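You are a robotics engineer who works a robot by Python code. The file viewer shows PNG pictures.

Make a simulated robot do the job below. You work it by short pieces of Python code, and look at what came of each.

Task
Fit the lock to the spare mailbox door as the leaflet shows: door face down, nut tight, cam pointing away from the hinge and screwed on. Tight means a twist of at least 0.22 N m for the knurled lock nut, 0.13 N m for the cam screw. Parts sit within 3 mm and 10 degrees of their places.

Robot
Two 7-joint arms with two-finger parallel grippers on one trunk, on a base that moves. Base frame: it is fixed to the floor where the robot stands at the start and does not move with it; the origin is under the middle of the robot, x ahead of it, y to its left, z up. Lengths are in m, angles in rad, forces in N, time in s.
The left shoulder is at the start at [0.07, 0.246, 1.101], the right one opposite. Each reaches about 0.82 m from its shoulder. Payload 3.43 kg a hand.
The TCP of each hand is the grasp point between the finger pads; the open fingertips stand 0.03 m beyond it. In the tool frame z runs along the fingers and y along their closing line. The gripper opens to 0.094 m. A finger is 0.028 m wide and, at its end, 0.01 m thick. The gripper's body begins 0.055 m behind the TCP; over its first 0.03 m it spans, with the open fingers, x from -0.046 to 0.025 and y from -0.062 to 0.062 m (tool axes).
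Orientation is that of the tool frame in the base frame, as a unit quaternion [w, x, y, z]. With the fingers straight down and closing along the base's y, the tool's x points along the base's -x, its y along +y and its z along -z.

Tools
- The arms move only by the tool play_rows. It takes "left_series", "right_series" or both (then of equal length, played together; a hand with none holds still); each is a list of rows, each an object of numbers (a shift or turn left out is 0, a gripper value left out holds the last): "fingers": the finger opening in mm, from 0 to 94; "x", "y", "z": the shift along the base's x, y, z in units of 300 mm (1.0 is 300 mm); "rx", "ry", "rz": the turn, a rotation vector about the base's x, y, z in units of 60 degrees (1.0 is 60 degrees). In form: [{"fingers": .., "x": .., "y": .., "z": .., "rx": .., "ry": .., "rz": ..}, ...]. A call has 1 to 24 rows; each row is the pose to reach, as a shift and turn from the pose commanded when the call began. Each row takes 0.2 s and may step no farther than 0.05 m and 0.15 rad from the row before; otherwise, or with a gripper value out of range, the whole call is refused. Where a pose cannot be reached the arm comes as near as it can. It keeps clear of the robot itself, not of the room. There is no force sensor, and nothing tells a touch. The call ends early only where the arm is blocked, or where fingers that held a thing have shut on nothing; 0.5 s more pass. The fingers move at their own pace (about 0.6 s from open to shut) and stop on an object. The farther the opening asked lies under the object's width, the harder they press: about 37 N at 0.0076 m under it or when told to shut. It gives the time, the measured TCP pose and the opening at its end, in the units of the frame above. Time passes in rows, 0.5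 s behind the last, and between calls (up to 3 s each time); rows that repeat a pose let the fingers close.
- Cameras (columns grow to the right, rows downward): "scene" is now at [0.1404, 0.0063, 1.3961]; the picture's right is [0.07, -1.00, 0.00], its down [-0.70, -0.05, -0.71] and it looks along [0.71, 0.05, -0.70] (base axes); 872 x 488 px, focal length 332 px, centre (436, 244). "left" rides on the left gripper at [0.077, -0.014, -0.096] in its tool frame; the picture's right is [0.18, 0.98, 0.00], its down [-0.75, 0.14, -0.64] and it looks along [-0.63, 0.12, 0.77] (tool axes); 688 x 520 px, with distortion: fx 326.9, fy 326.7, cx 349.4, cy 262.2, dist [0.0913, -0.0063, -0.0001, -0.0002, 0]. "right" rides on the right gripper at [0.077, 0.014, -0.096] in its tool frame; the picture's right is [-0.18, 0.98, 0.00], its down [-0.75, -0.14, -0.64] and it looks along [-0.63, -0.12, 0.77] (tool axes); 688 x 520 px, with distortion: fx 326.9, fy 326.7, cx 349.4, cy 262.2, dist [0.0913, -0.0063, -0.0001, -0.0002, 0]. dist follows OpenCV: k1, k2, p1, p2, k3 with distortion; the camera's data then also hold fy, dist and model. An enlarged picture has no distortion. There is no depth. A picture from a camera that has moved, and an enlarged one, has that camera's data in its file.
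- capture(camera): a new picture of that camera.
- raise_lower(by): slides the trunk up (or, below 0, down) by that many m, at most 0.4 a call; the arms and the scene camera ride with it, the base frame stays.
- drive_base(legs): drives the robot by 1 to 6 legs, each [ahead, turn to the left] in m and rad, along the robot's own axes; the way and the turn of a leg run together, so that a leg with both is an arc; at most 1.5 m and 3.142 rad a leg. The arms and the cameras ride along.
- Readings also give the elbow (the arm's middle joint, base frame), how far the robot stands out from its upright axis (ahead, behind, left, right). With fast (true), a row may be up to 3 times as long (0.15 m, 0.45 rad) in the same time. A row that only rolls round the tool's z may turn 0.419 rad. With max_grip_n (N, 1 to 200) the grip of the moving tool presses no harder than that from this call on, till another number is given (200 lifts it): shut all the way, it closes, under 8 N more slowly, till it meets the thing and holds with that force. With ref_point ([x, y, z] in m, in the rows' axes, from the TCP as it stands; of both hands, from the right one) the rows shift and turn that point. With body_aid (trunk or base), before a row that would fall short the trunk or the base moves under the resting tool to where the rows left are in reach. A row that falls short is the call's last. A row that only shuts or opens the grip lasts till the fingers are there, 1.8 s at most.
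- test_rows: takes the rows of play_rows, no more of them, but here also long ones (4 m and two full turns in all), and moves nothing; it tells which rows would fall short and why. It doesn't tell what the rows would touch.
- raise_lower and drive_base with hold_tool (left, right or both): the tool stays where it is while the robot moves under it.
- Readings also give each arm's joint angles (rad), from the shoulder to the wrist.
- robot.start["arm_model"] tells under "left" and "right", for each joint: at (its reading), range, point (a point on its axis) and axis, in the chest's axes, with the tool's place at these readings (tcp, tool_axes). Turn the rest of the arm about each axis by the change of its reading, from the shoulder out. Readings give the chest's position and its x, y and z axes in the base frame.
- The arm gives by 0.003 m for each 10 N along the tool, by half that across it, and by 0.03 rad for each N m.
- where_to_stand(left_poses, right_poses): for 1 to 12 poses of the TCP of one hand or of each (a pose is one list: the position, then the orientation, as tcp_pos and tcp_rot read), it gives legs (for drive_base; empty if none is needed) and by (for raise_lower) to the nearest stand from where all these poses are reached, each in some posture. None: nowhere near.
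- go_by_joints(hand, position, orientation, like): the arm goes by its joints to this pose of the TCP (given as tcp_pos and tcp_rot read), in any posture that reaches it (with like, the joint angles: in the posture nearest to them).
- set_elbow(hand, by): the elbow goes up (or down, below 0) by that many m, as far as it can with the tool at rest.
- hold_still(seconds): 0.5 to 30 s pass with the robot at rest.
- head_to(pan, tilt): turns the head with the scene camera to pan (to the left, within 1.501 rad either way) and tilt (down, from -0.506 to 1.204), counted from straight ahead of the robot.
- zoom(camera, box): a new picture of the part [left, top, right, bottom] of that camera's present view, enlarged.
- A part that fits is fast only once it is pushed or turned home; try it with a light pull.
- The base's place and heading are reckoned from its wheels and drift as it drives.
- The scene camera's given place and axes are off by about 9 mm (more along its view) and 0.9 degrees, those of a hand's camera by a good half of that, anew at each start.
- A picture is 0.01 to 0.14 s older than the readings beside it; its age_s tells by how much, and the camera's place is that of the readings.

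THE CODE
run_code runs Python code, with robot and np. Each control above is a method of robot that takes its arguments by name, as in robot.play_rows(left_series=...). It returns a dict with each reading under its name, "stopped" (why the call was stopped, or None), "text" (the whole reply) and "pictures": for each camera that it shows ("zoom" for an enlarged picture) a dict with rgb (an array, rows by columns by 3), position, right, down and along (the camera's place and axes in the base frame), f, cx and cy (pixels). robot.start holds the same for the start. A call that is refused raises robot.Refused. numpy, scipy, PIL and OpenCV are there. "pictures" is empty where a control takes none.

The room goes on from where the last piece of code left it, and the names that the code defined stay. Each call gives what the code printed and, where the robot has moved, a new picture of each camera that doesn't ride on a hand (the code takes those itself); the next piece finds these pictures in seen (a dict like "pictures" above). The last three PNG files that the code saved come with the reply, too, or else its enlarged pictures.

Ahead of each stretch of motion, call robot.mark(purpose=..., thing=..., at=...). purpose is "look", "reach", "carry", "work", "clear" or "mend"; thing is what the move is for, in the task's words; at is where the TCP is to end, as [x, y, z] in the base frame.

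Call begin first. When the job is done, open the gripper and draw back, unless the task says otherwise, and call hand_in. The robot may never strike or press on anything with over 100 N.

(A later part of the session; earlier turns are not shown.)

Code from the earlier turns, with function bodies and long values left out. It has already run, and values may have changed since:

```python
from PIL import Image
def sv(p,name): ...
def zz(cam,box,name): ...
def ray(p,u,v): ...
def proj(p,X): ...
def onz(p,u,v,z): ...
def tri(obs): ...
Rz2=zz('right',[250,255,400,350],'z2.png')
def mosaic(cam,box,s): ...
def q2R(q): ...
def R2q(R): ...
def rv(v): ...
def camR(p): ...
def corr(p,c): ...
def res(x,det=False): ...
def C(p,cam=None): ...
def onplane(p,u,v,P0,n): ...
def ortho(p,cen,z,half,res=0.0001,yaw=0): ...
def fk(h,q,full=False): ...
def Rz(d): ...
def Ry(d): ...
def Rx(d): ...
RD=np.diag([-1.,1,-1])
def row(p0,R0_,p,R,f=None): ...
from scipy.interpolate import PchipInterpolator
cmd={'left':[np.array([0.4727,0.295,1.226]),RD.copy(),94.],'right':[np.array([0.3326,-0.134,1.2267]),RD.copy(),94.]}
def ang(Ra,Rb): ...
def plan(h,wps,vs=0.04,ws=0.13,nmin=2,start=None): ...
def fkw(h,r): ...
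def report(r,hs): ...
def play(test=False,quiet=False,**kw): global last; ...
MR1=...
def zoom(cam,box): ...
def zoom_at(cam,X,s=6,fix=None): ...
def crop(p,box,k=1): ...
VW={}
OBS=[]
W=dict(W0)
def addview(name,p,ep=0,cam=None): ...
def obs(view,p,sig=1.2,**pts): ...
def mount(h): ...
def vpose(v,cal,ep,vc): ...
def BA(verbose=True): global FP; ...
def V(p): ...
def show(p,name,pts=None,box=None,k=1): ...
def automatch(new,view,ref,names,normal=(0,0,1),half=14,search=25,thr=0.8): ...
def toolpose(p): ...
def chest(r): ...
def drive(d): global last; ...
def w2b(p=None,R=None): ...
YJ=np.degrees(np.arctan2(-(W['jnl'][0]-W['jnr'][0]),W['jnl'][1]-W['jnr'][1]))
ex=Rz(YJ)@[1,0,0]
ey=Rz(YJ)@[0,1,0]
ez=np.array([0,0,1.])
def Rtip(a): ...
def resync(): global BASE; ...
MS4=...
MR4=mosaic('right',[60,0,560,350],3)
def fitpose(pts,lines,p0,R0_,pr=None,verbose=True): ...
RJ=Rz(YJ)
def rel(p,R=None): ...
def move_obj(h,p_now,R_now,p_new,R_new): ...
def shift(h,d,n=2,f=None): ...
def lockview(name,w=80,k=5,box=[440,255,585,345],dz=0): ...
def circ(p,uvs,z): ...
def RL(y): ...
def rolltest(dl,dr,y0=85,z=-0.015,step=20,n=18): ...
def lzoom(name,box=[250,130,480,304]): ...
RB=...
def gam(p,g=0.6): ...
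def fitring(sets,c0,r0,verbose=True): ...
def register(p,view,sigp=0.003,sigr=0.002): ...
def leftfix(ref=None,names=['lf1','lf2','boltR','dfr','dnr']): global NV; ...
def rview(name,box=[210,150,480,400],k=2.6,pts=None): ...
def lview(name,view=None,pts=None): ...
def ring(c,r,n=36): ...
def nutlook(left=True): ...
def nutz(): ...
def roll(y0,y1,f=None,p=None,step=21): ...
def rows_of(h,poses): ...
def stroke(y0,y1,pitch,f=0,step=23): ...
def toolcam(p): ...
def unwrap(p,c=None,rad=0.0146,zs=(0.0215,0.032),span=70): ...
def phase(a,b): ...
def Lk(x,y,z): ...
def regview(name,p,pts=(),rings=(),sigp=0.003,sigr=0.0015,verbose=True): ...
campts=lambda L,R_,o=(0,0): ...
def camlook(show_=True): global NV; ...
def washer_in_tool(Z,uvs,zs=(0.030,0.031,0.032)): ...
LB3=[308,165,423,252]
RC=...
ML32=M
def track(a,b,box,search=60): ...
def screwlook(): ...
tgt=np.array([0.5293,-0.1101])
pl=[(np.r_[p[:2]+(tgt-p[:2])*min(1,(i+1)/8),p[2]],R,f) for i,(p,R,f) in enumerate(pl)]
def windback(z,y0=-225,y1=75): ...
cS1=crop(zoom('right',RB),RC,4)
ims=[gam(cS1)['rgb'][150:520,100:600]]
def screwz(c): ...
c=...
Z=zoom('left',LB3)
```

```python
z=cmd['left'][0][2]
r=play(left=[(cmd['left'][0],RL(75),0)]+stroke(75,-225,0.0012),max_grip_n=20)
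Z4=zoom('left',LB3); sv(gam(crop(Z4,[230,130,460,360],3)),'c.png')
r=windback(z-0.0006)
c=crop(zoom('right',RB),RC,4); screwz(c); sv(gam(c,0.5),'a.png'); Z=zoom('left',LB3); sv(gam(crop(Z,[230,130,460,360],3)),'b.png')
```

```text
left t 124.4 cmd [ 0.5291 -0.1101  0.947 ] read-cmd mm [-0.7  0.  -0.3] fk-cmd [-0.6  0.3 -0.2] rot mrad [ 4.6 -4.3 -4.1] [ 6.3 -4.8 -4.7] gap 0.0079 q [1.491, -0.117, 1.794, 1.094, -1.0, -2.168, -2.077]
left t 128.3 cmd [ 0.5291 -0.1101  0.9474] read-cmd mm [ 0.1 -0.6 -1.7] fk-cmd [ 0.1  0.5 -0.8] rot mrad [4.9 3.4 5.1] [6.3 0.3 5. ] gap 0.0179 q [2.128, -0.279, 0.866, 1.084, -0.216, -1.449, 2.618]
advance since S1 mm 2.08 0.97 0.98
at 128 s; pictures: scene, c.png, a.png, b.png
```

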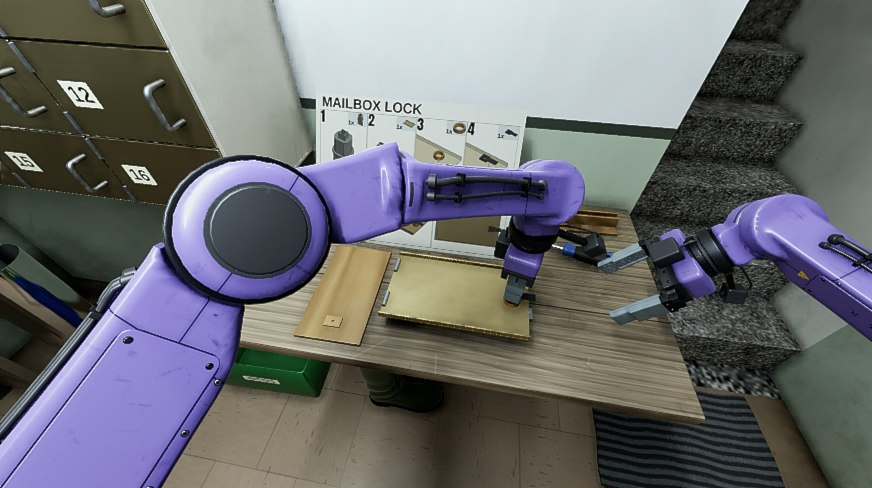

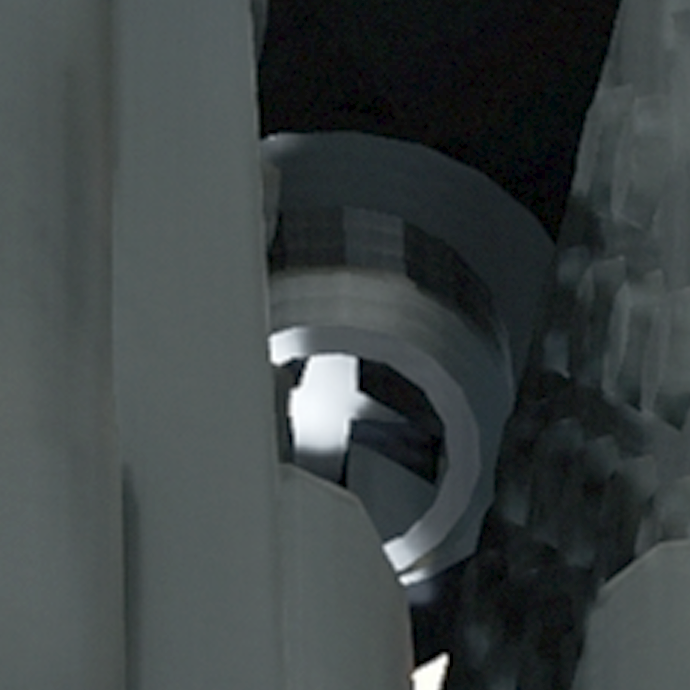

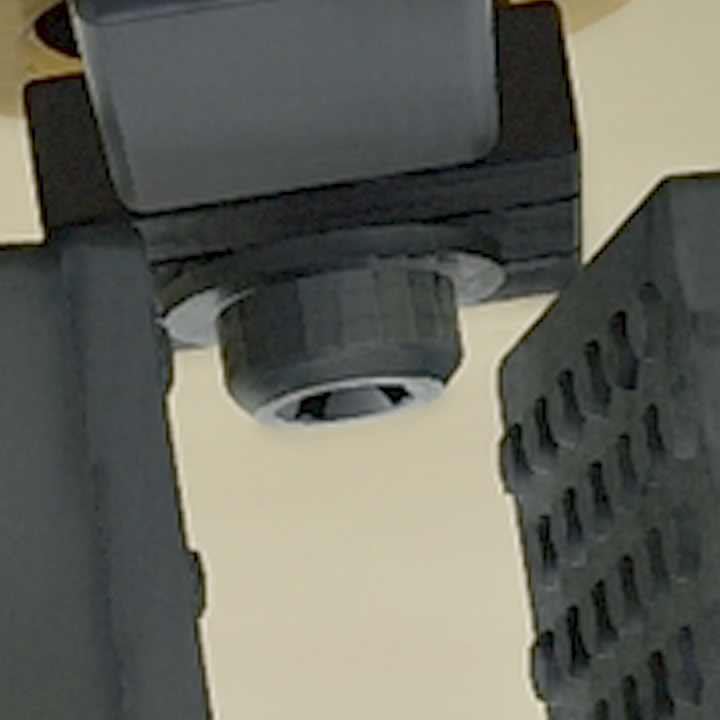

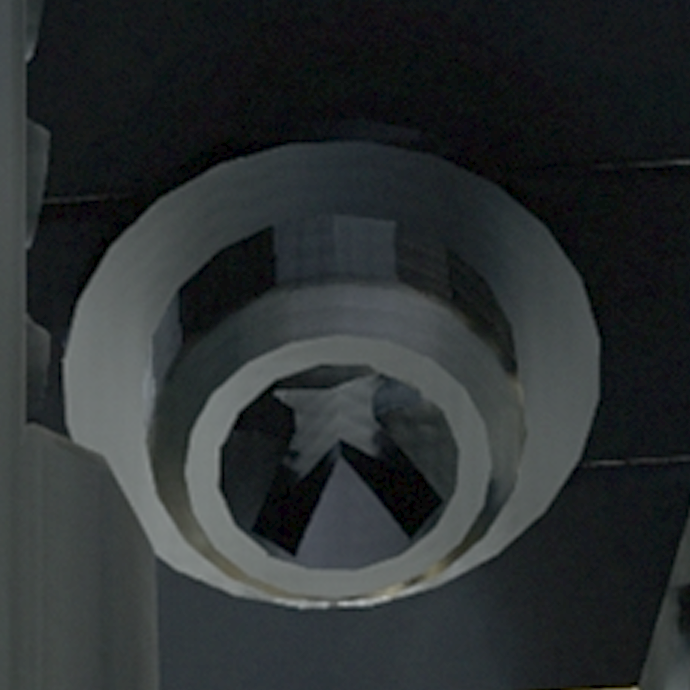

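```python
pl=[(p+[0,0,0.0004],R,f) for p,R,f in [(cmd['left'][0],RL(75),0)]+stroke(75,-135,0.001)]
r=play(left=pl,max_grip_n=200); YAW=-135
def hv(): return gam(crop(zoom('left',LB3),[280,160,430,350],3))['rgb']
ims=[hv()]
for k in range(2):
    r=play(left=roll(YAW,YAW-38,f=0,step=14)); YAW-=38; ims.append(hv())
Image.fromarray(np.hstack(ims)).save('a.png')
```

```text
left t 131.4 cmd [ 0.5291 -0.1101  0.9472] read-cmd mm [-0.4 -0.6 -1.2] fk-cmd [-0.1 -2.1  0.3] rot mrad [0.  0.  2.9] [-1.6  0.5  1.4] gap 0.007 q [1.679, -0.098, 1.529, 1.093, -0.833, -1.913, -0.637]
left t 132.7 cmd [ 0.5291 -0.1101  0.9472] read-cmd mm [-0.2 -0.6 -1.2] fk-cmd [ 0.8 -1.2  0.5] rot mrad [1.9 6.  1.8] [0.  5.7 1.7] gap 0.0071 q [1.595, -0.103, 1.646, 1.082, -0.904, -2.023, -1.246]
left t 134.1 cmd [ 0.5291 -0.1101  0.9472] read-cmd mm [-0.4 -0.6 -1.1] fk-cmd [ 0.1 -0.3 -0.1] rot mrad [-1.9  0.6 -1.3] [-2.7  0.4 -0.7] gap 0.0071 q [1.517, -0.112, 1.763, 1.087, -0.976, -2.129, -1.854]
at 134 s; pictures: scene, a.png
```

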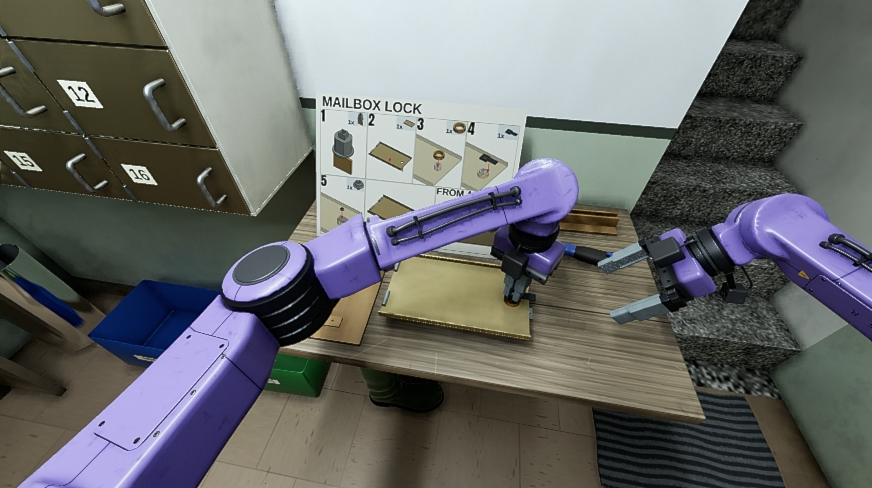

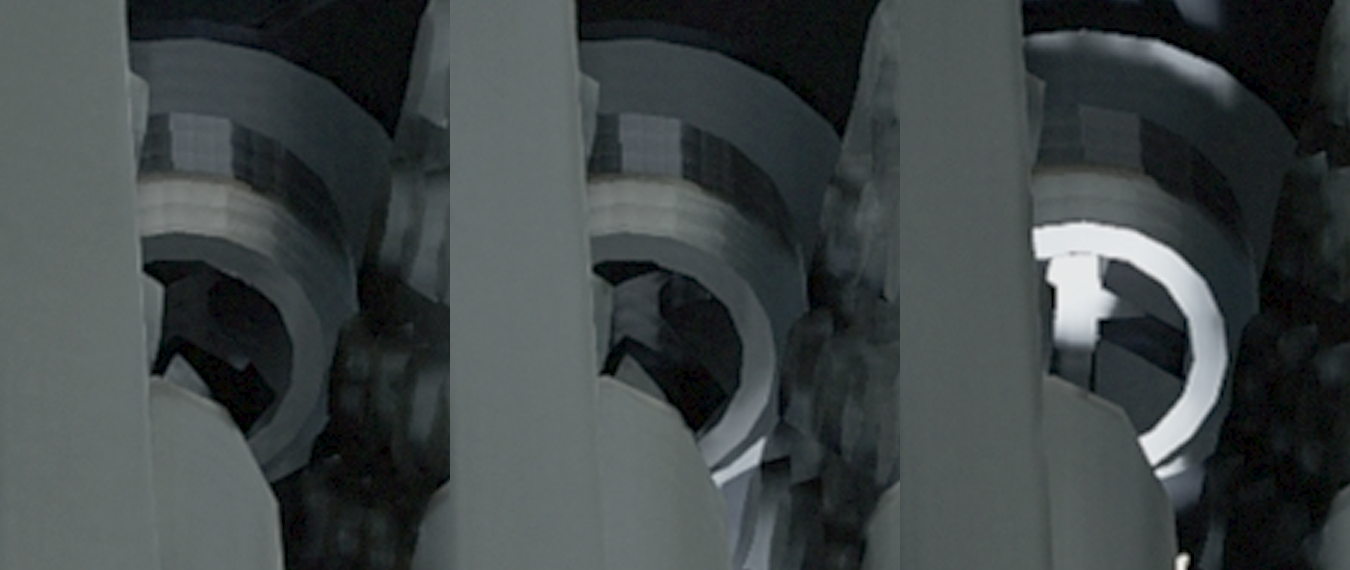

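```python
tipS=W['sdtip']; nose,e1=tri([(V(MR1),832,441),(V(MS4),1131,399),(V(Rz2),361,201)]); butt,e2=tri([(V(MR1),826,58),(V(Rz2),113,183),(V(MS4),1331,455)])
print(tipS,nose,e1,butt,e2)
dS=(tipS-butt); LS=np.linalg.norm(dS); dS/=LS; print('len',LS,'az',np.degrees(np.arctan2(dS[1],dS[0])),'slope',np.degrees(np.arcsin(dS[2])),(tipS-nose)/np.linalg.norm(tipS-nose))
for v_,(ul,ur) in {110:(765,888),180:(769,887),250:(773,886),310:(781,880),370:(793,870),410:(791,873)}.items():
    a_,b_=onz(V(MR1),ul,v_,0.876),onz(V(MR1),ur,v_,0.876); print(round(((a_+b_)/2-butt)@dS*1e3),round(np.linalg.norm(np.cross(a_-b_,dS))*1e3,1))
tp,tR=toolpose(MR4)
for uv in [(540,773),(590,777),(521,868)]: print('motor box',[np.round((onplane(V(MS4),*uv,tp-tR[:,1]*yy,tR[:,1])-tp)@tR*1e3) for yy in(0.015,0.025)])
print('table right edge',W['tnr'],onz(V(MS4),1390,243,0.8607))
```

```text
[ 0.7298 -0.1411  0.866 ] [ 0.6924 -0.2361  0.8731] [0.0016, 0.0014, 0.0004] [ 0.6563 -0.3319  0.8777] [0.0005, 0.0013, 0.0009]
len 0.20476779251820568 az 68.9355676178018 slope -3.2706117924435576 [ 0.365   0.9284 -0.0697]
11 32.7
28 32.6
46 32.5
62 29.5
80 23.8
92 26.0
motor box [array([-45., -15., -62.]), array([-43., -25., -68.])]
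motor box [array([-27., -15., -60.]), array([-26., -25., -66.])]
motor box [array([-44., -15., -97.]), array([ -43.,  -25., -102.])]
table right edge [ 0.3639 -0.3874  0.8606] [ 0.8575 -0.4326  0.8607]
at 134 s; pictures: none, as the robot has not moved
```

```python
def Rdir(az,beta):
    a,b=np.radians([az,beta]); z=np.array([np.cos(b)*np.cos(a),np.cos(b)*np.sin(a),-np.sin(b)]); x=np.array([np.sin(b)*np.cos(a),np.sin(b)*np.sin(a),np.cos(b)])
    return np.c_[x,np.cross(z,x),z]
def fplan(fn,vs=0.04,ws=0.145,nmin=2):
    S=np.linspace(0,1,401); Ps=[fn(s) for s in S]
    T=np.r_[0,np.cumsum([max(np.linalg.norm(Ps[i+1][0]-Ps[i][0])/vs,ang(Ps[i+1][1],Ps[i][1])/ws,1e-6) for i in range(400)])]; n=max(nmin,int(T[-1]))
    while True:
        w=np.minimum(1,np.minimum((np.arange(n)+1)/2.5,(n-np.arange(n))/3.5))
        if w.max()/w.sum()*T[-1]<=1: break
        n+=1
    return [fn(float(np.interp(t,T,S))) for t in np.cumsum(w)/w.sum()*T[-1]]
AZ,BETA=68.9,23; Rsd=Rdir(AZ,BETA)
Fp=butt+0.055*dS+0.0028*Rsd[:,0]; psd=Fp-0.03*Rsd[:,2]; print(psd,'lowest',(Fp-0.014*Rsd[:,0])[2],(psd+Rsd@[-0.046,0,-0.055])[2])
pr0=cmd['right'][0].copy(); phov=w2b(psd+[0,0,0.04]-0.01*dS)[0]
def f1(s):
    k=PchipInterpolator([0,0.7,1],np.array([pr0,phov+[-0.02,0.0,0.035],phov]))(s)
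    return k,w2b(None,Rdir(90+YJ+(AZ-90-YJ)*s,50+(BETA-50)*s))[1]@Rz(-180*(1-s)),float(94+(56-94)*min(1,s*2))
pl1=fplan(f1); print(ang(f1(0)[1],cmd['right'][1]))
pl0=cmd['left'][0].copy(); plp=w2b(np.r_[(W['lock']+0.014*ex+0.15*ey)[:2],0.968])[0]
def f2(s):
    k=PchipInterpolator([0,0.2,1],np.array([pl0,pl0+[0,0.003,0.02],plp]))(s); t=max(0,(s-0.15)/0.85)
    return k,w2b(None,RJ@Rx(-35*t)@Rz(YAW+(-90-YAW)*t)@RD)[1],float(22+(80-22)*t)
pl2=[(pl0,RL(YAW),22)]+fplan(f2); print(len(pl1),len(pl2))
play(test=True,right=pl1,left=pl2)
TIP_T=(tipS-psd)@Rsd; AX_T=dS@Rsd; print(TIP_T,AX_T)
def sdpose(tip,az,slope):
    """tool pose with the screwdriver's tip at 'tip', its axis pitched down by slope"""
    R=Rdir(az,slope+np.degrees(np.arctan2(AX_T[0],AX_T[2]))); return w2b(np.array(tip)-R@TIP_T,R)
def carry(az1,tip1):
    def f3(s):
        R=Rdir(AZ+(az1-AZ)*PchipInterpolator([0,0.12,0.35,1],[0,0,0.08,1])(s),BETA+(90-3.3)*PchipInterpolator([0,0.12,0.35,0.65,1],[0,0.02,0.6,1,1])(s))
        pe=sdpose(tip1,az1,90)[0]
        k=PchipInterpolator([0,0.12,0.35,0.75,1],np.array([w2b(psd)[0],w2b(psd)[0]+[0,0,0.05],[0.62,-0.27,1.09],pe+[0.02,-0.04,0.03],pe]))(s)
        return k,w2b(None,R)[1],0
    return f3
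for az1 in (210,240,270):
    pl3=fplan(carry(az1,Lk(0,0,20)))
    turn=[sdpose(Lk(0,0,1),az1-a,90)+(0,) for a in range(0,151,30)]
    seq=[pl1[i] for i in np.linspace(3,len(pl1)-1,6).astype(int)]+[(w2b(psd)[0],w2b(None,Rsd)[1],56)]+[pl3[i] for i in np.linspace(2,len(pl3)-1,10).astype(int)]+turn
    print(az1,len(pl3),'min tip z',min((p+R@TIP_T)[2] for p,R,f in pl3[3:])); play(test=True,right=seq,left=[pl2[i] for i in np.linspace(3,len(pl2)-1,6).astype(int)])
```

```text
[ 0.6665 -0.3054  0.8889] lowest 0.8642484727516778 0.868004463362788
0.0011197385457005602
26 19
26 rows: every row is in reach
[ 0.0478 -0.0001  0.171 ] [ 0.3376 -0.0006  0.9413]
210 28 min tip z 0.9301826659589496
23 rows: right hand would fall short: row 23 (row 23: the arm would meet the robot's body; short by 0.001 m and 0.087 rad; no clear posture reaches the last pose from here; it does with the base 0.1 m ahead and 0.0 to the left and the trunk moved by -0.15; with body_aid the robot looks for a place from which the rows are in reach)
240 31 min tip z 0.9302353477918416
23 rows: every row is in reach
270 34 min tip z 0.9302817437315729
23 rows: every row is in reach
at 134 s; pictures: scene
```

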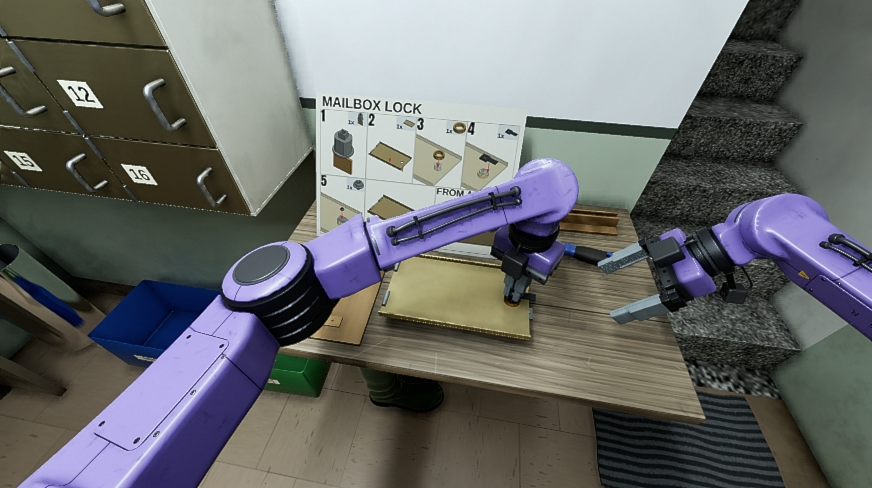

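```python
def fplan(fn,vs=0.04,ws=0.145,nmin=2,e0=2.5,e1=3.5):
    S=np.linspace(0,1,401); Ps=[fn(s) for s in S]
    T=np.r_[0,np.cumsum([max(np.linalg.norm(Ps[i+1][0]-Ps[i][0])/vs,ang(Ps[i+1][1],Ps[i][1])/ws,1e-6) for i in range(400)])]; n=max(nmin,int(T[-1]))
    while True:
        w=np.minimum(1,np.minimum((np.arange(n)+1)/e0,(n-np.arange(n))/e1))
        if w.max()/w.sum()*T[-1]<=1: break
        n+=1
    return [fn(float(np.interp(t,T,S))) for t in np.cumsum(w)/w.sum()*T[-1]]
pl1=fplan(f1,ws=0.149,e0=2,e1=2.5); print(len(pl1))
if 'every row' in play(test=True,right=pl1,left=pl2):
    robot.mark(purpose='reach',thing='screwdriver',at=psd.tolist())
    r=play(right=pl1,left=pl2); print([l for l in r['text'].split('\n') if 'allow' in l or 'elbow' in l])
    MR40=mosaic('right',[0,0,688,350],2); sv(MR40,'a.png')
    ZL40=zoom_at('left',Lk(0,0,8)); sv(gam(ZL40),'b.png'); ZS40,cS40=lockview('c.png',w=60,k=6,dz=0.002)
```

```text
24
24 rows: every row is in reach
left t 139.2 cmd [0.5566 0.0378 0.968 ] read-cmd mm [-0.4 -1.7 -1.4] fk-cmd [-1.3 -1.6 -1.3] rot mrad [ 4.4 -2.8  2.3] [ 3.2 -0.3 -0.3] gap 0.0807 q [1.461, 0.628, 1.761, 1.573, -0.82, -1.477, -0.344]
right t 139.2 cmd [ 0.6644 -0.3161  0.9294] read-cmd mm [-0.6 -0.4  1. ] fk-cmd [-0.9 -1.3  0.2] rot mrad [-4.5  0.4 -6.3] [-5.6  0.1 -4. ] gap 0.0556 q [1.496, 0.997, 1.368, 1.075, 0.11, -1.255, 1.843]
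['left_elbow: [0.3419, 0.3912, 1.0794]', 'right_elbow: [0.2746, -0.4696, 1.0849]', "left joints allow a turn about the tool's z of: [2.967, -4.538]", "right joints allow a turn about the tool's z of: [1.222, -5.236]"]
at 139 s; pictures: scene, a.png, b.png, c.png
```

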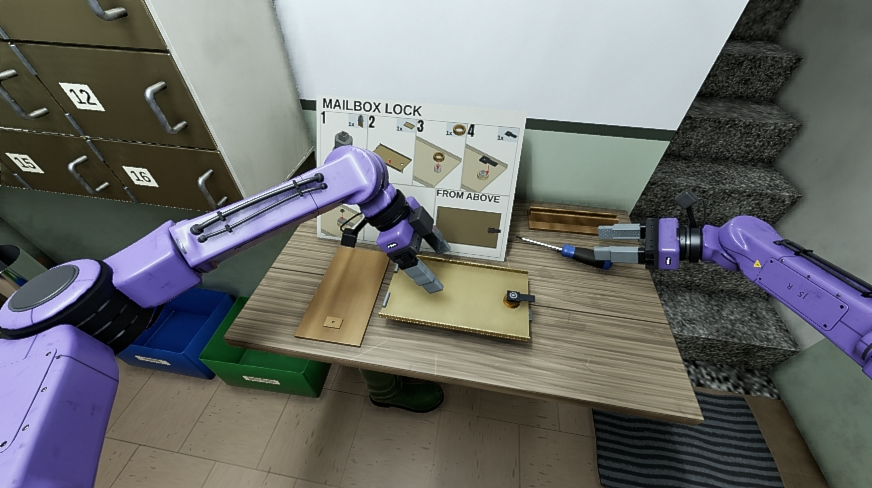

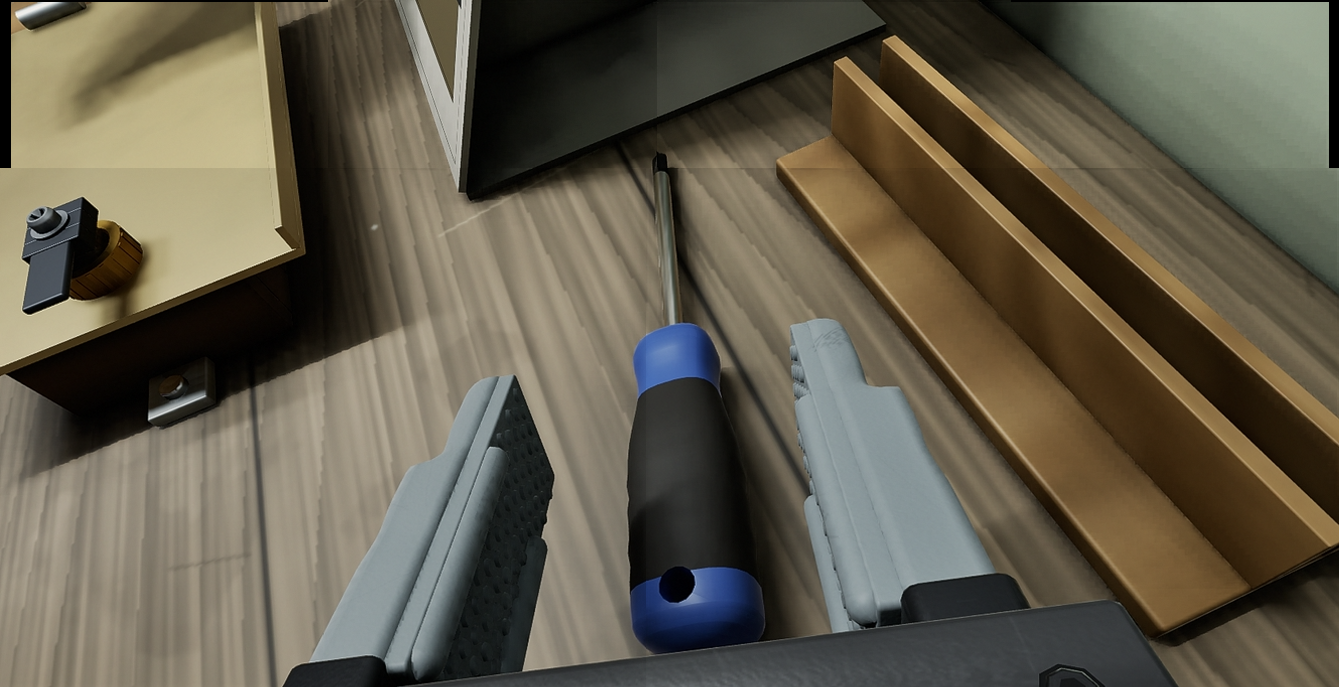

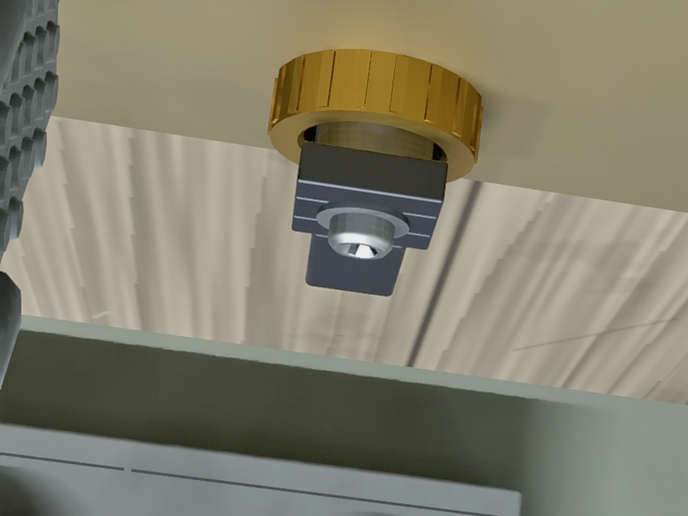

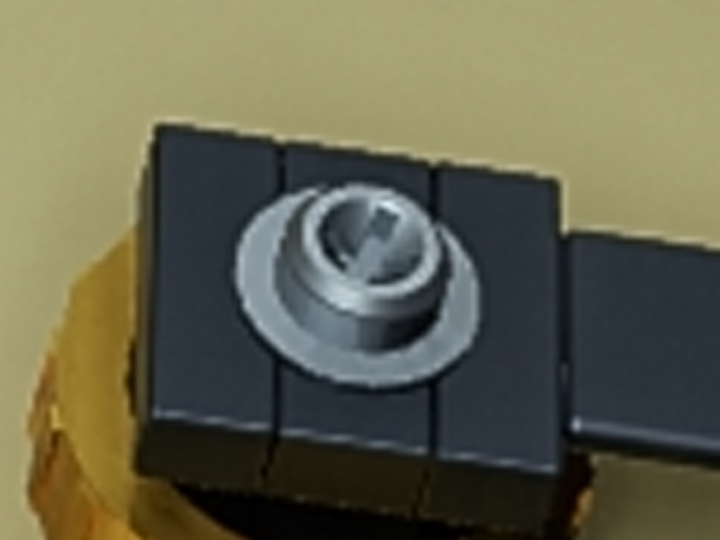

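```python
regview('R40',MR40,[(MR40,W['dot'],(374,227.5),1),(MR40,W['lf2'],(458,191),1.5),(MR40,W['dfr'],(293,249),2),(MR40,W['boltR'],(172,385),1.5),(MR40,W['sdtip'],(659,153),2),(MR40,W['racktl'],(835,61),2),(MR40,Lk(0,0,5.3),(39,214),1.5)])
tp,tR=toolpose(MR40); print(tp,cmd['right'][0]-w2b(tp)[0])
for a_,b_,z in [((630,600),(765,612),0.877),((628,490),(741,485),0.875),((634,355),(719,352),0.873)]:
    m=(onz(V(MR40),*a_,z)+onz(V(MR40),*b_,z))/2; print((m-tp)@tR,(m-butt)@np.cross(dS,ez))
print((tipS-tp)@tR)
Zt=zoom_at('right',tipS); u,v=proj(V(Zt),tipS); sv(gam(crop(Zt,[u-60,v-40,u+60,v+100],5),0.45),'a.png')
Zt2=zoom_at('scene',tipS); u,v=proj(V(Zt2),tipS); sv(gam(crop(Zt2,[u-20,v-30,u+80,v+40],7),0.45),'b.png')
```

```text
R40 corr [-0.35  0.18 -1.17 -0.27  0.2  -0.24] res [  1.   -0.5   0.9   0.5  -4.1 -12.6   0.1   0.7  -0.2   0.5  -0.6   0.4  -0.1   0.2]
[ 0.6627 -0.315   0.9297] [ 0.0002  0.0003 -0.0003]
[-0.0502 -0.0016  0.0168] -0.001701285318602502
[-0.0381 -0.0021  0.0499] -0.0020922633622106885
[-0.0206 -0.0008  0.0957] -0.0005892395968050445
[ 0.0151 -0.0006  0.1964]
at 139 s; pictures: a.png, b.png
```

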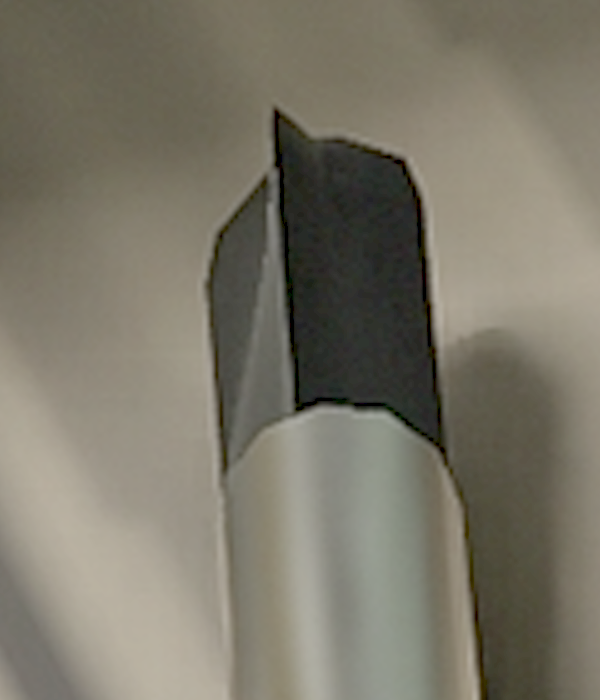

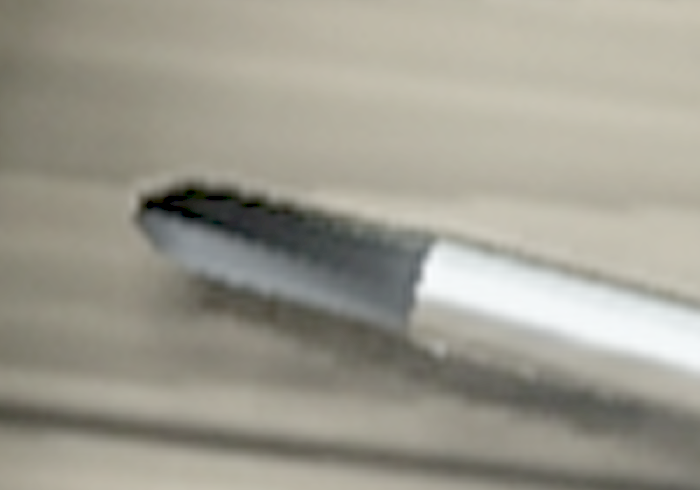

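```python
psd=psd-0.0008*Rsd[:,1]; pgs,Rgs=w2b(psd,Rsd)
pl=plan('right',[(pgs,Rgs,48)],vs=0.016)
if 'every row' in play(test=True,right=pl):
    r=play(right=pl+[(pgs,Rgs,0)],max_grip_n=200)
    a=dict(robot.capture(camera='right')['pictures']['right']); sv(a,'a.png')
    q=V(cS40); print([rel(onz(q,*uv,Lk(0,0,5.3)[2])) for uv in[(372,237),(392,197),(345,272)]])
    c=crop(ZL40,[310,190,420,275],7); sv(gam(c,0.8),'b.png')
```

```text
3 rows: every row is in reach
right t 140.9 cmd [ 0.6672 -0.3065  0.8889] read-cmd mm [-2.3 -0.2  1.4] fk-cmd [-1.9 -0.6  1.3] rot mrad [-5.   2.1 -3.4] [-5.1  1.4 -1. ] gap 0.0355 q [1.421, 0.944, 1.36, 1.023, 0.15, -1.229, 1.752]
[array([-0.08, -0.19,  5.3 ]), array([ 2.79, -1.26,  5.3 ]), array([-2.67,  1.24,  5.3 ])]
at 141 s; pictures: scene, a.png, b.png
```

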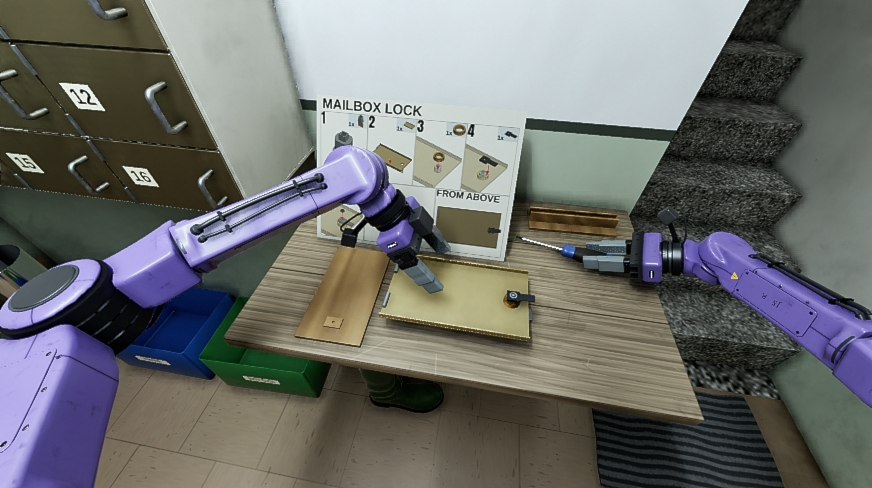

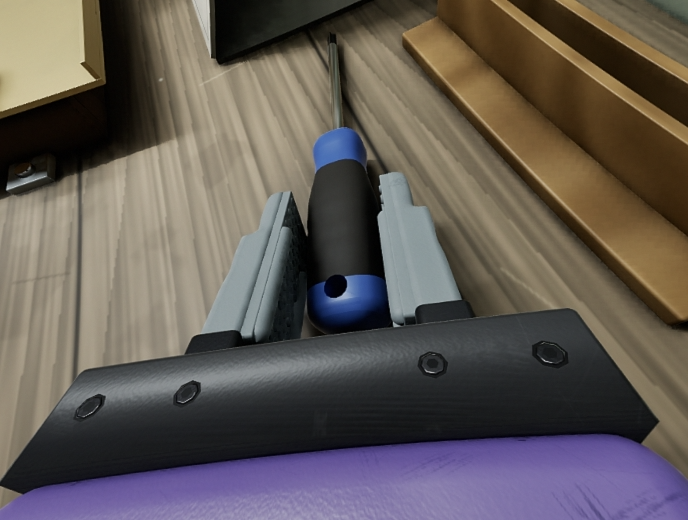

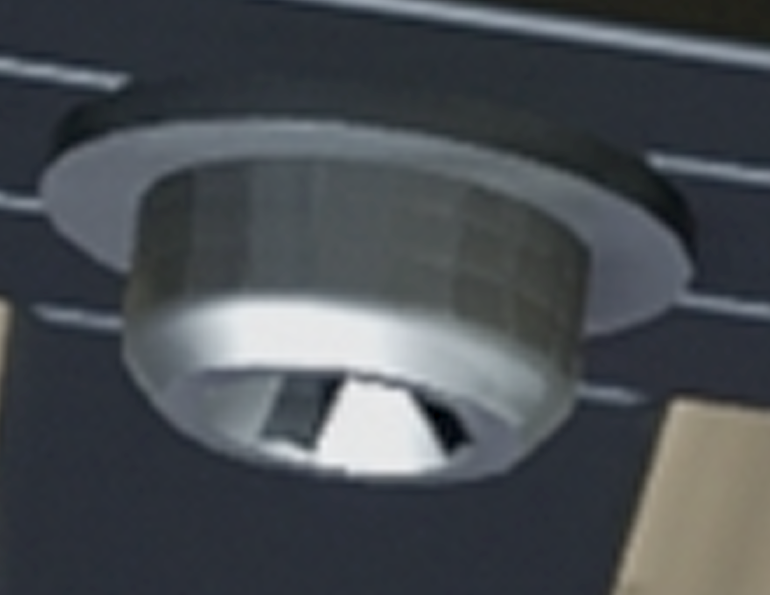

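```python
ZT0=zoom('right',[275,0,390,87])
AZ1=228; f3=carry(AZ1,Lk(0,0,19)); pl3=fplan(f3,ws=0.149,e0=2,e1=3); print(len(pl3))
tips=np.array([p+R@TIP_T for p,R,f in pl3]); print(tips[[0,1,2,3,4,6,8,10,12,15,18,21,24,-2,-1]])
ok=all(t[1]<-0.132 or t[0]<0.62 for t in tips) and all(t[2]>0.928 or t[0]>0.63 for t in tips)
if ok and 'every row' in play(test=True,right=pl3):
    robot.mark(purpose='carry',thing='screwdriver',at=sdpose(Lk(0,0,2),AZ1,90)[0].tolist())
    k=len(pl3)-24
    r=play(right=pl3[:k]); ZT1=zoom('right',[275,0,390,87]); Image.fromarray(np.hstack([gam(ZT0)['rgb'][:,200:500],gam(ZT1)['rgb'][:,200:500]])).save('a.png')
```

```text
28
[[ 0.7306 -0.1425  0.8847]
 [ 0.7294 -0.1431  0.9173]
 [ 0.717  -0.1429  0.9282]
 [ 0.7021 -0.1455  0.9311]
 [ 0.6861 -0.151   0.9326]
 [ 0.652  -0.1694  0.9359]
 [ 0.616  -0.1893  0.937 ]
 [ 0.5882 -0.2051  0.9413]
 [ 0.5729 -0.2103  0.9509]
 [ 0.5592 -0.1847  0.962 ]
 [ 0.5495 -0.1579  0.9631]
 [ 0.5418 -0.1368  0.956 ]
 [ 0.5344 -0.1196  0.9437]
 [ 0.5305 -0.1119  0.9354]
 [ 0.5297 -0.1105  0.9337]]
28 rows: every row is in reach
right t 142.4 cmd [ 0.6531 -0.2966  1.0103] read-cmd mm [-1.4 -0.6  1.4] fk-cmd [-1.5 -0.6  2.3] rot mrad [-5.2 -1.  -3.3] [-3.2 -0.5 -4. ] gap 0.0355 q [1.871, 0.972, 1.213, 1.21, -0.216, -1.372, 2.299]
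at 142 s; pictures: scene, a.png
```

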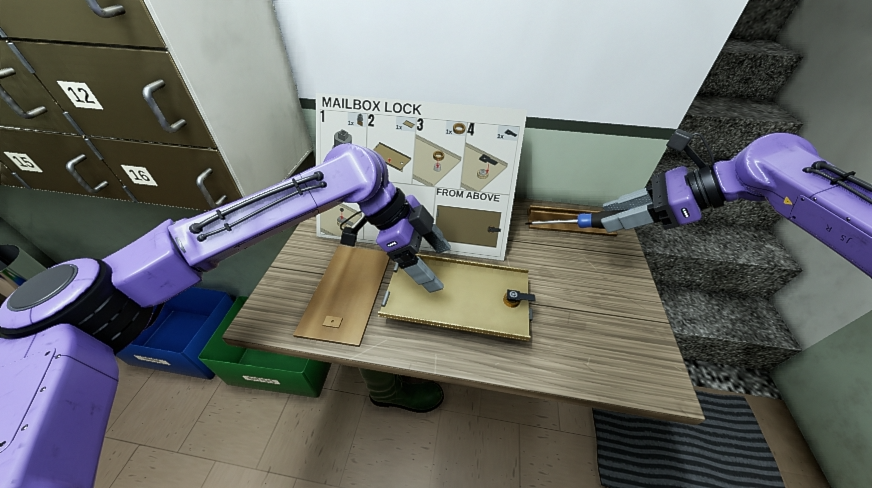

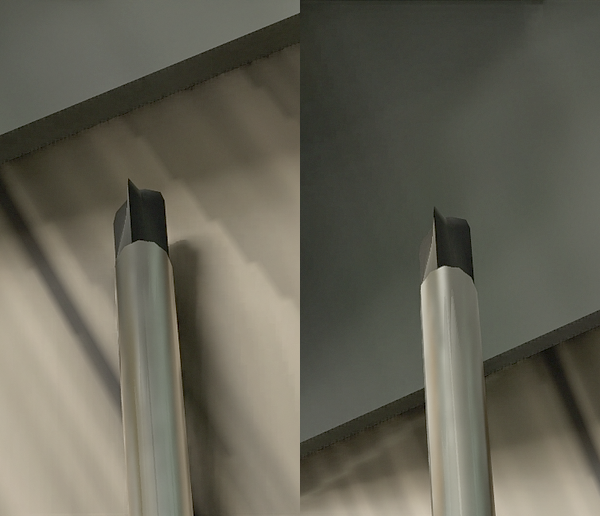

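```python
r=play(right=pl3[k:]); print([l for l in r['text'].split('\n') if 'allow' in l or 'elbow' in l])
TB=[275,0,390,87]
ZT2=zoom('right',TB); sv(gam(ZT2,0.7),'a.png')
ZL41=zoom_at('left',Lk(0,0,22)); sv(gam(ZL41,0.7),'b.png')
ZS41=zoom('scene',[420,190,660,324]); sv(ZS41,'c.png')
```

```text
right t 147.6 cmd [ 0.5212 -0.1198  1.1108] read-cmd mm [-2.  -1.1 -0.1] fk-cmd [ 0.1 -0.6  2.2] rot mrad [ 7.3  1.7 -1. ] [ 6.2  0.7 -0.1] gap 0.0353 q [1.871, 0.796, 1.754, 1.805, -0.73, -1.897, 0.843]
['left_elbow: [0.3418, 0.3946, 1.0844]', 'right_elbow: [0.3045, -0.4341, 1.1743]', "right joints allow a turn about the tool's z of: [3.316, -4.538]"]
at 148 s; pictures: scene, a.png, b.png, c.png
```

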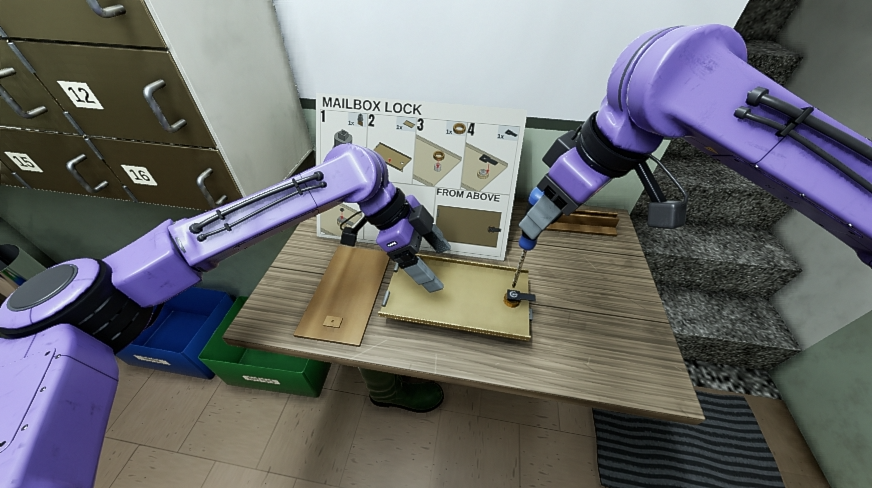

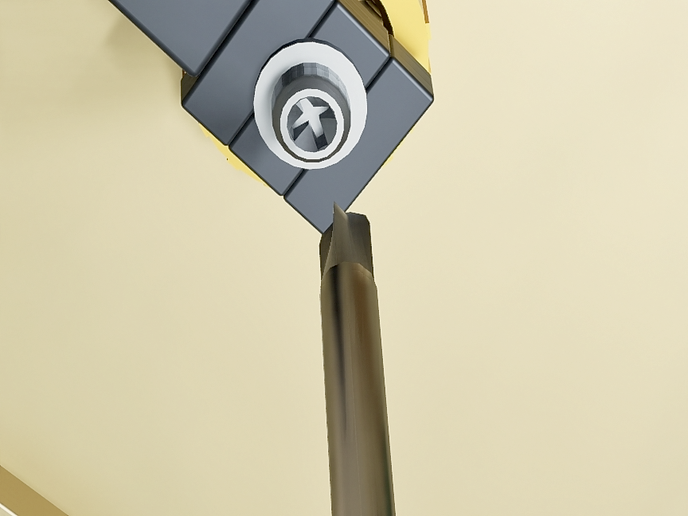

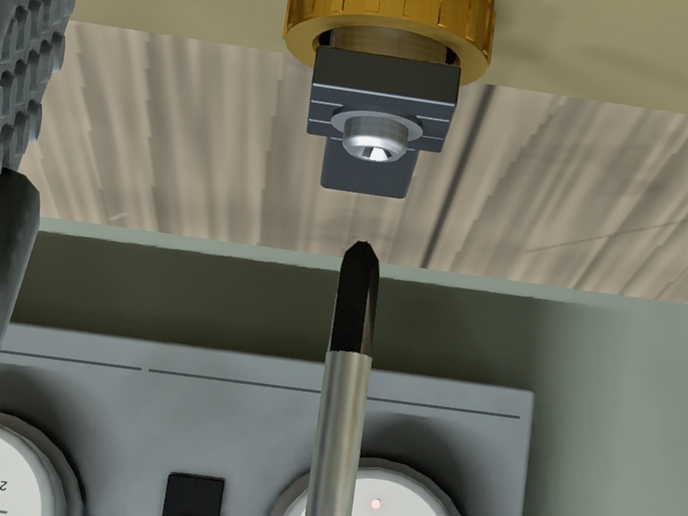

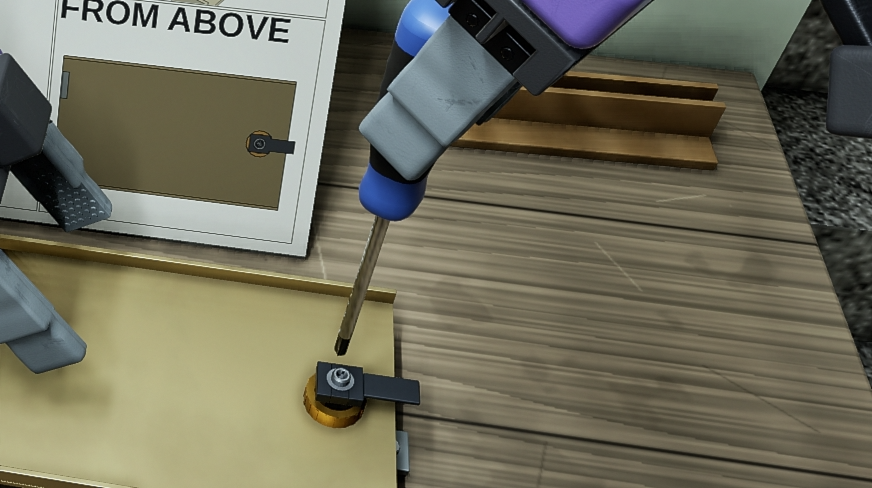

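```python
HT=Lk(0,0,5.3)
ZS42=zoom('scene',[445,235,590,316]); u,v=proj(V(ZS42),HT); SB=[round(u)-60,round(v)-120,round(u)+60,round(v)+50]; cS42=crop(ZS42,SB,5); sv(gam(cS42,0.7),'a.png')
regview('R41',ZT2,[(ZT2,HT,(314,124.5),0.5)],sigr=0.001); regview('L41',ZL41,[(ZL41,HT,(375,153.5),0.5)],sigr=0.001); regview('S41',ZS41,[(ZS41,HT,(342,374.5),0.5)],sigr=0.001); ZS42['view']=cS42['view']='S41'
def lineplane(p,a,b):
    o,d1=ray(V(p),*a); _,d2=ray(V(p),*b); n=np.cross(d1,d2); return o,n/np.linalg.norm(n)
PL=[lineplane(ZT2,(348.5,290),(363,510)),lineplane(ZL41,(350,355),(330,510)),lineplane(ZS41,(343.5,338),(381.5,221))]
axs=np.linalg.svd(np.array([n for o,n in PL]))[2][2]; axs*=-np.sign(axs[2]); print('axis',RJ.T@axs,[n@axs for o,n in PL])
for o,n in (PL[0],PL[2]): print('tip',rel(onplane(V(ZL41),363,241,o,n)))
cT=crop(ZT2,[260,60,400,300],4); sv(gam(cT,0.8),'b.png')
Image.fromarray(ortho(V(ZT2),HT,HT[2]-0.003,0.005,0.00002,np.radians(YJ))).save('c.png')
```

```text
R41 corr [ 1.88  0.05  0.63  0.01 -0.06 -0.01] res [-0.  0.]
L41 corr [-0.92  0.31 -0.78  0.03  0.01 -0.03] res [-0. -0.]
S41 corr [ 0.41  0.32  0.23  0.01 -0.03  0.02] res [-0. -0.]
axis [-0.0024  0.0205 -0.9998] [np.float64(-0.0008400037932605115), np.float64(-0.0007378480524342715), np.float64(0.000635561753552231)]
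tip [-0.14  3.35 19.1 ]
tip [-0.16  4.46 19.41]
at 148 s; pictures: a.png, b.png, c.png
```

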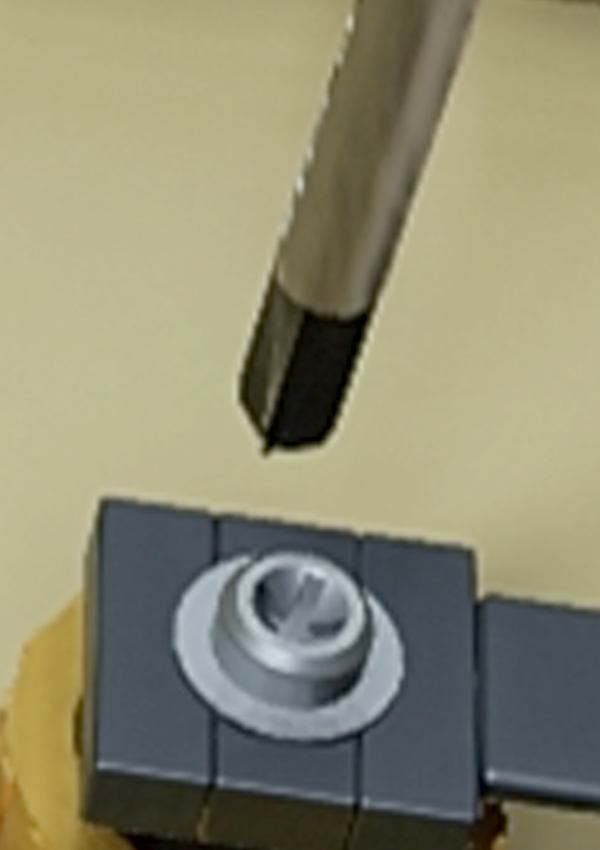

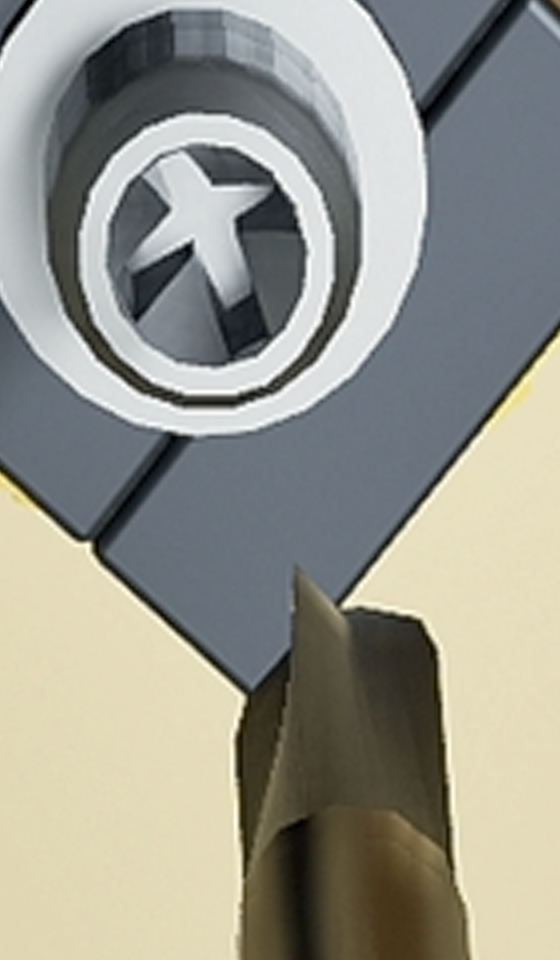

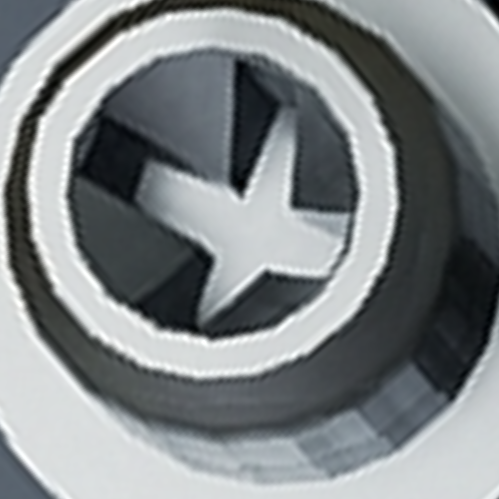

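```python
o,n=lineplane(cS42,(288,416),(415,0)); t2=onplane(V(ZL41),363,241,o,n); t1=onplane(V(ZL41),363,241,*PL[0]); print(rel(t1),rel(t2)); tip=(t1+t2)/2
Rfix=rv(np.cross(axs,[0,0,-1]))
p,R=move_obj('right',tip,np.eye(3),Lk(-0.3,-0.2,7.3),Rfix)
r=play(right=plan('right',[(p,R)],vs=0.006))
LBX=None
def sdlook():
    global LBX
    ZT=zoom('right',TB); ZL=zoom_at('left',Lk(0,0,22)); ZS=zoom('scene',[445,235,590,316])
    dL0,s0=track(ZL41,ZL,(290,20,480,135)); dL1,s1=track(ZL41,ZL,(330,325,372,380))
    dR0,s2=track(ZT2,ZT,(175,5,440,85)); dR1,s3=track(ZT2,ZT,(318,245,382,330))
    a=np.array([363,241])+dL1-dL0; o,n=lineplane(ZT2,np.array([348.5,290])+dR1-dR0,np.array([363,510])+dR1-dR0)
    print('tip',rel(onplane(V(ZL41),*a,o,n)),'in hand',dR1,s0,s1,s2,s3)
    x,y=np.array([314,124])+dR0; A=gam(crop(ZT,[x-65,y-90,x+65,y+90],4),0.75)['rgb']
    x,y=np.array([375,153])+dL0; B=gam(crop(ZL,[x-55,y-50,x+45,y+130],4),0.6)['rgb']
    Cc=gam(crop(ZS,[SB[0]+10,SB[1]+20,SB[2]-10,SB[1]+164],5),0.7)['rgb']
    Image.fromarray(np.hstack([A,B,Cc])).save('a.png'); return ZT,ZL,ZS
Zs0=sdlook()
```

```text
[-0.14  3.35 19.1 ] [-0.16  4.04 19.29]
right t 148.5 cmd [ 0.5206 -0.12    1.0991] read-cmd mm [-0.4 -0.2  1. ] fk-cmd [ 0.8 -0.6  2.8] rot mrad [ 9.7 -1.2 -2.5] [ 9.2  0.6 -2.2] gap 0.0353 q [1.862, 0.799, 1.737, 1.822, -0.756, -1.885, 0.843]
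tip [0.01 0.22 6.63] in hand [ 7 87] 0.98 0.94 0.92 0.77
at 148 s; pictures: scene, a.png
```

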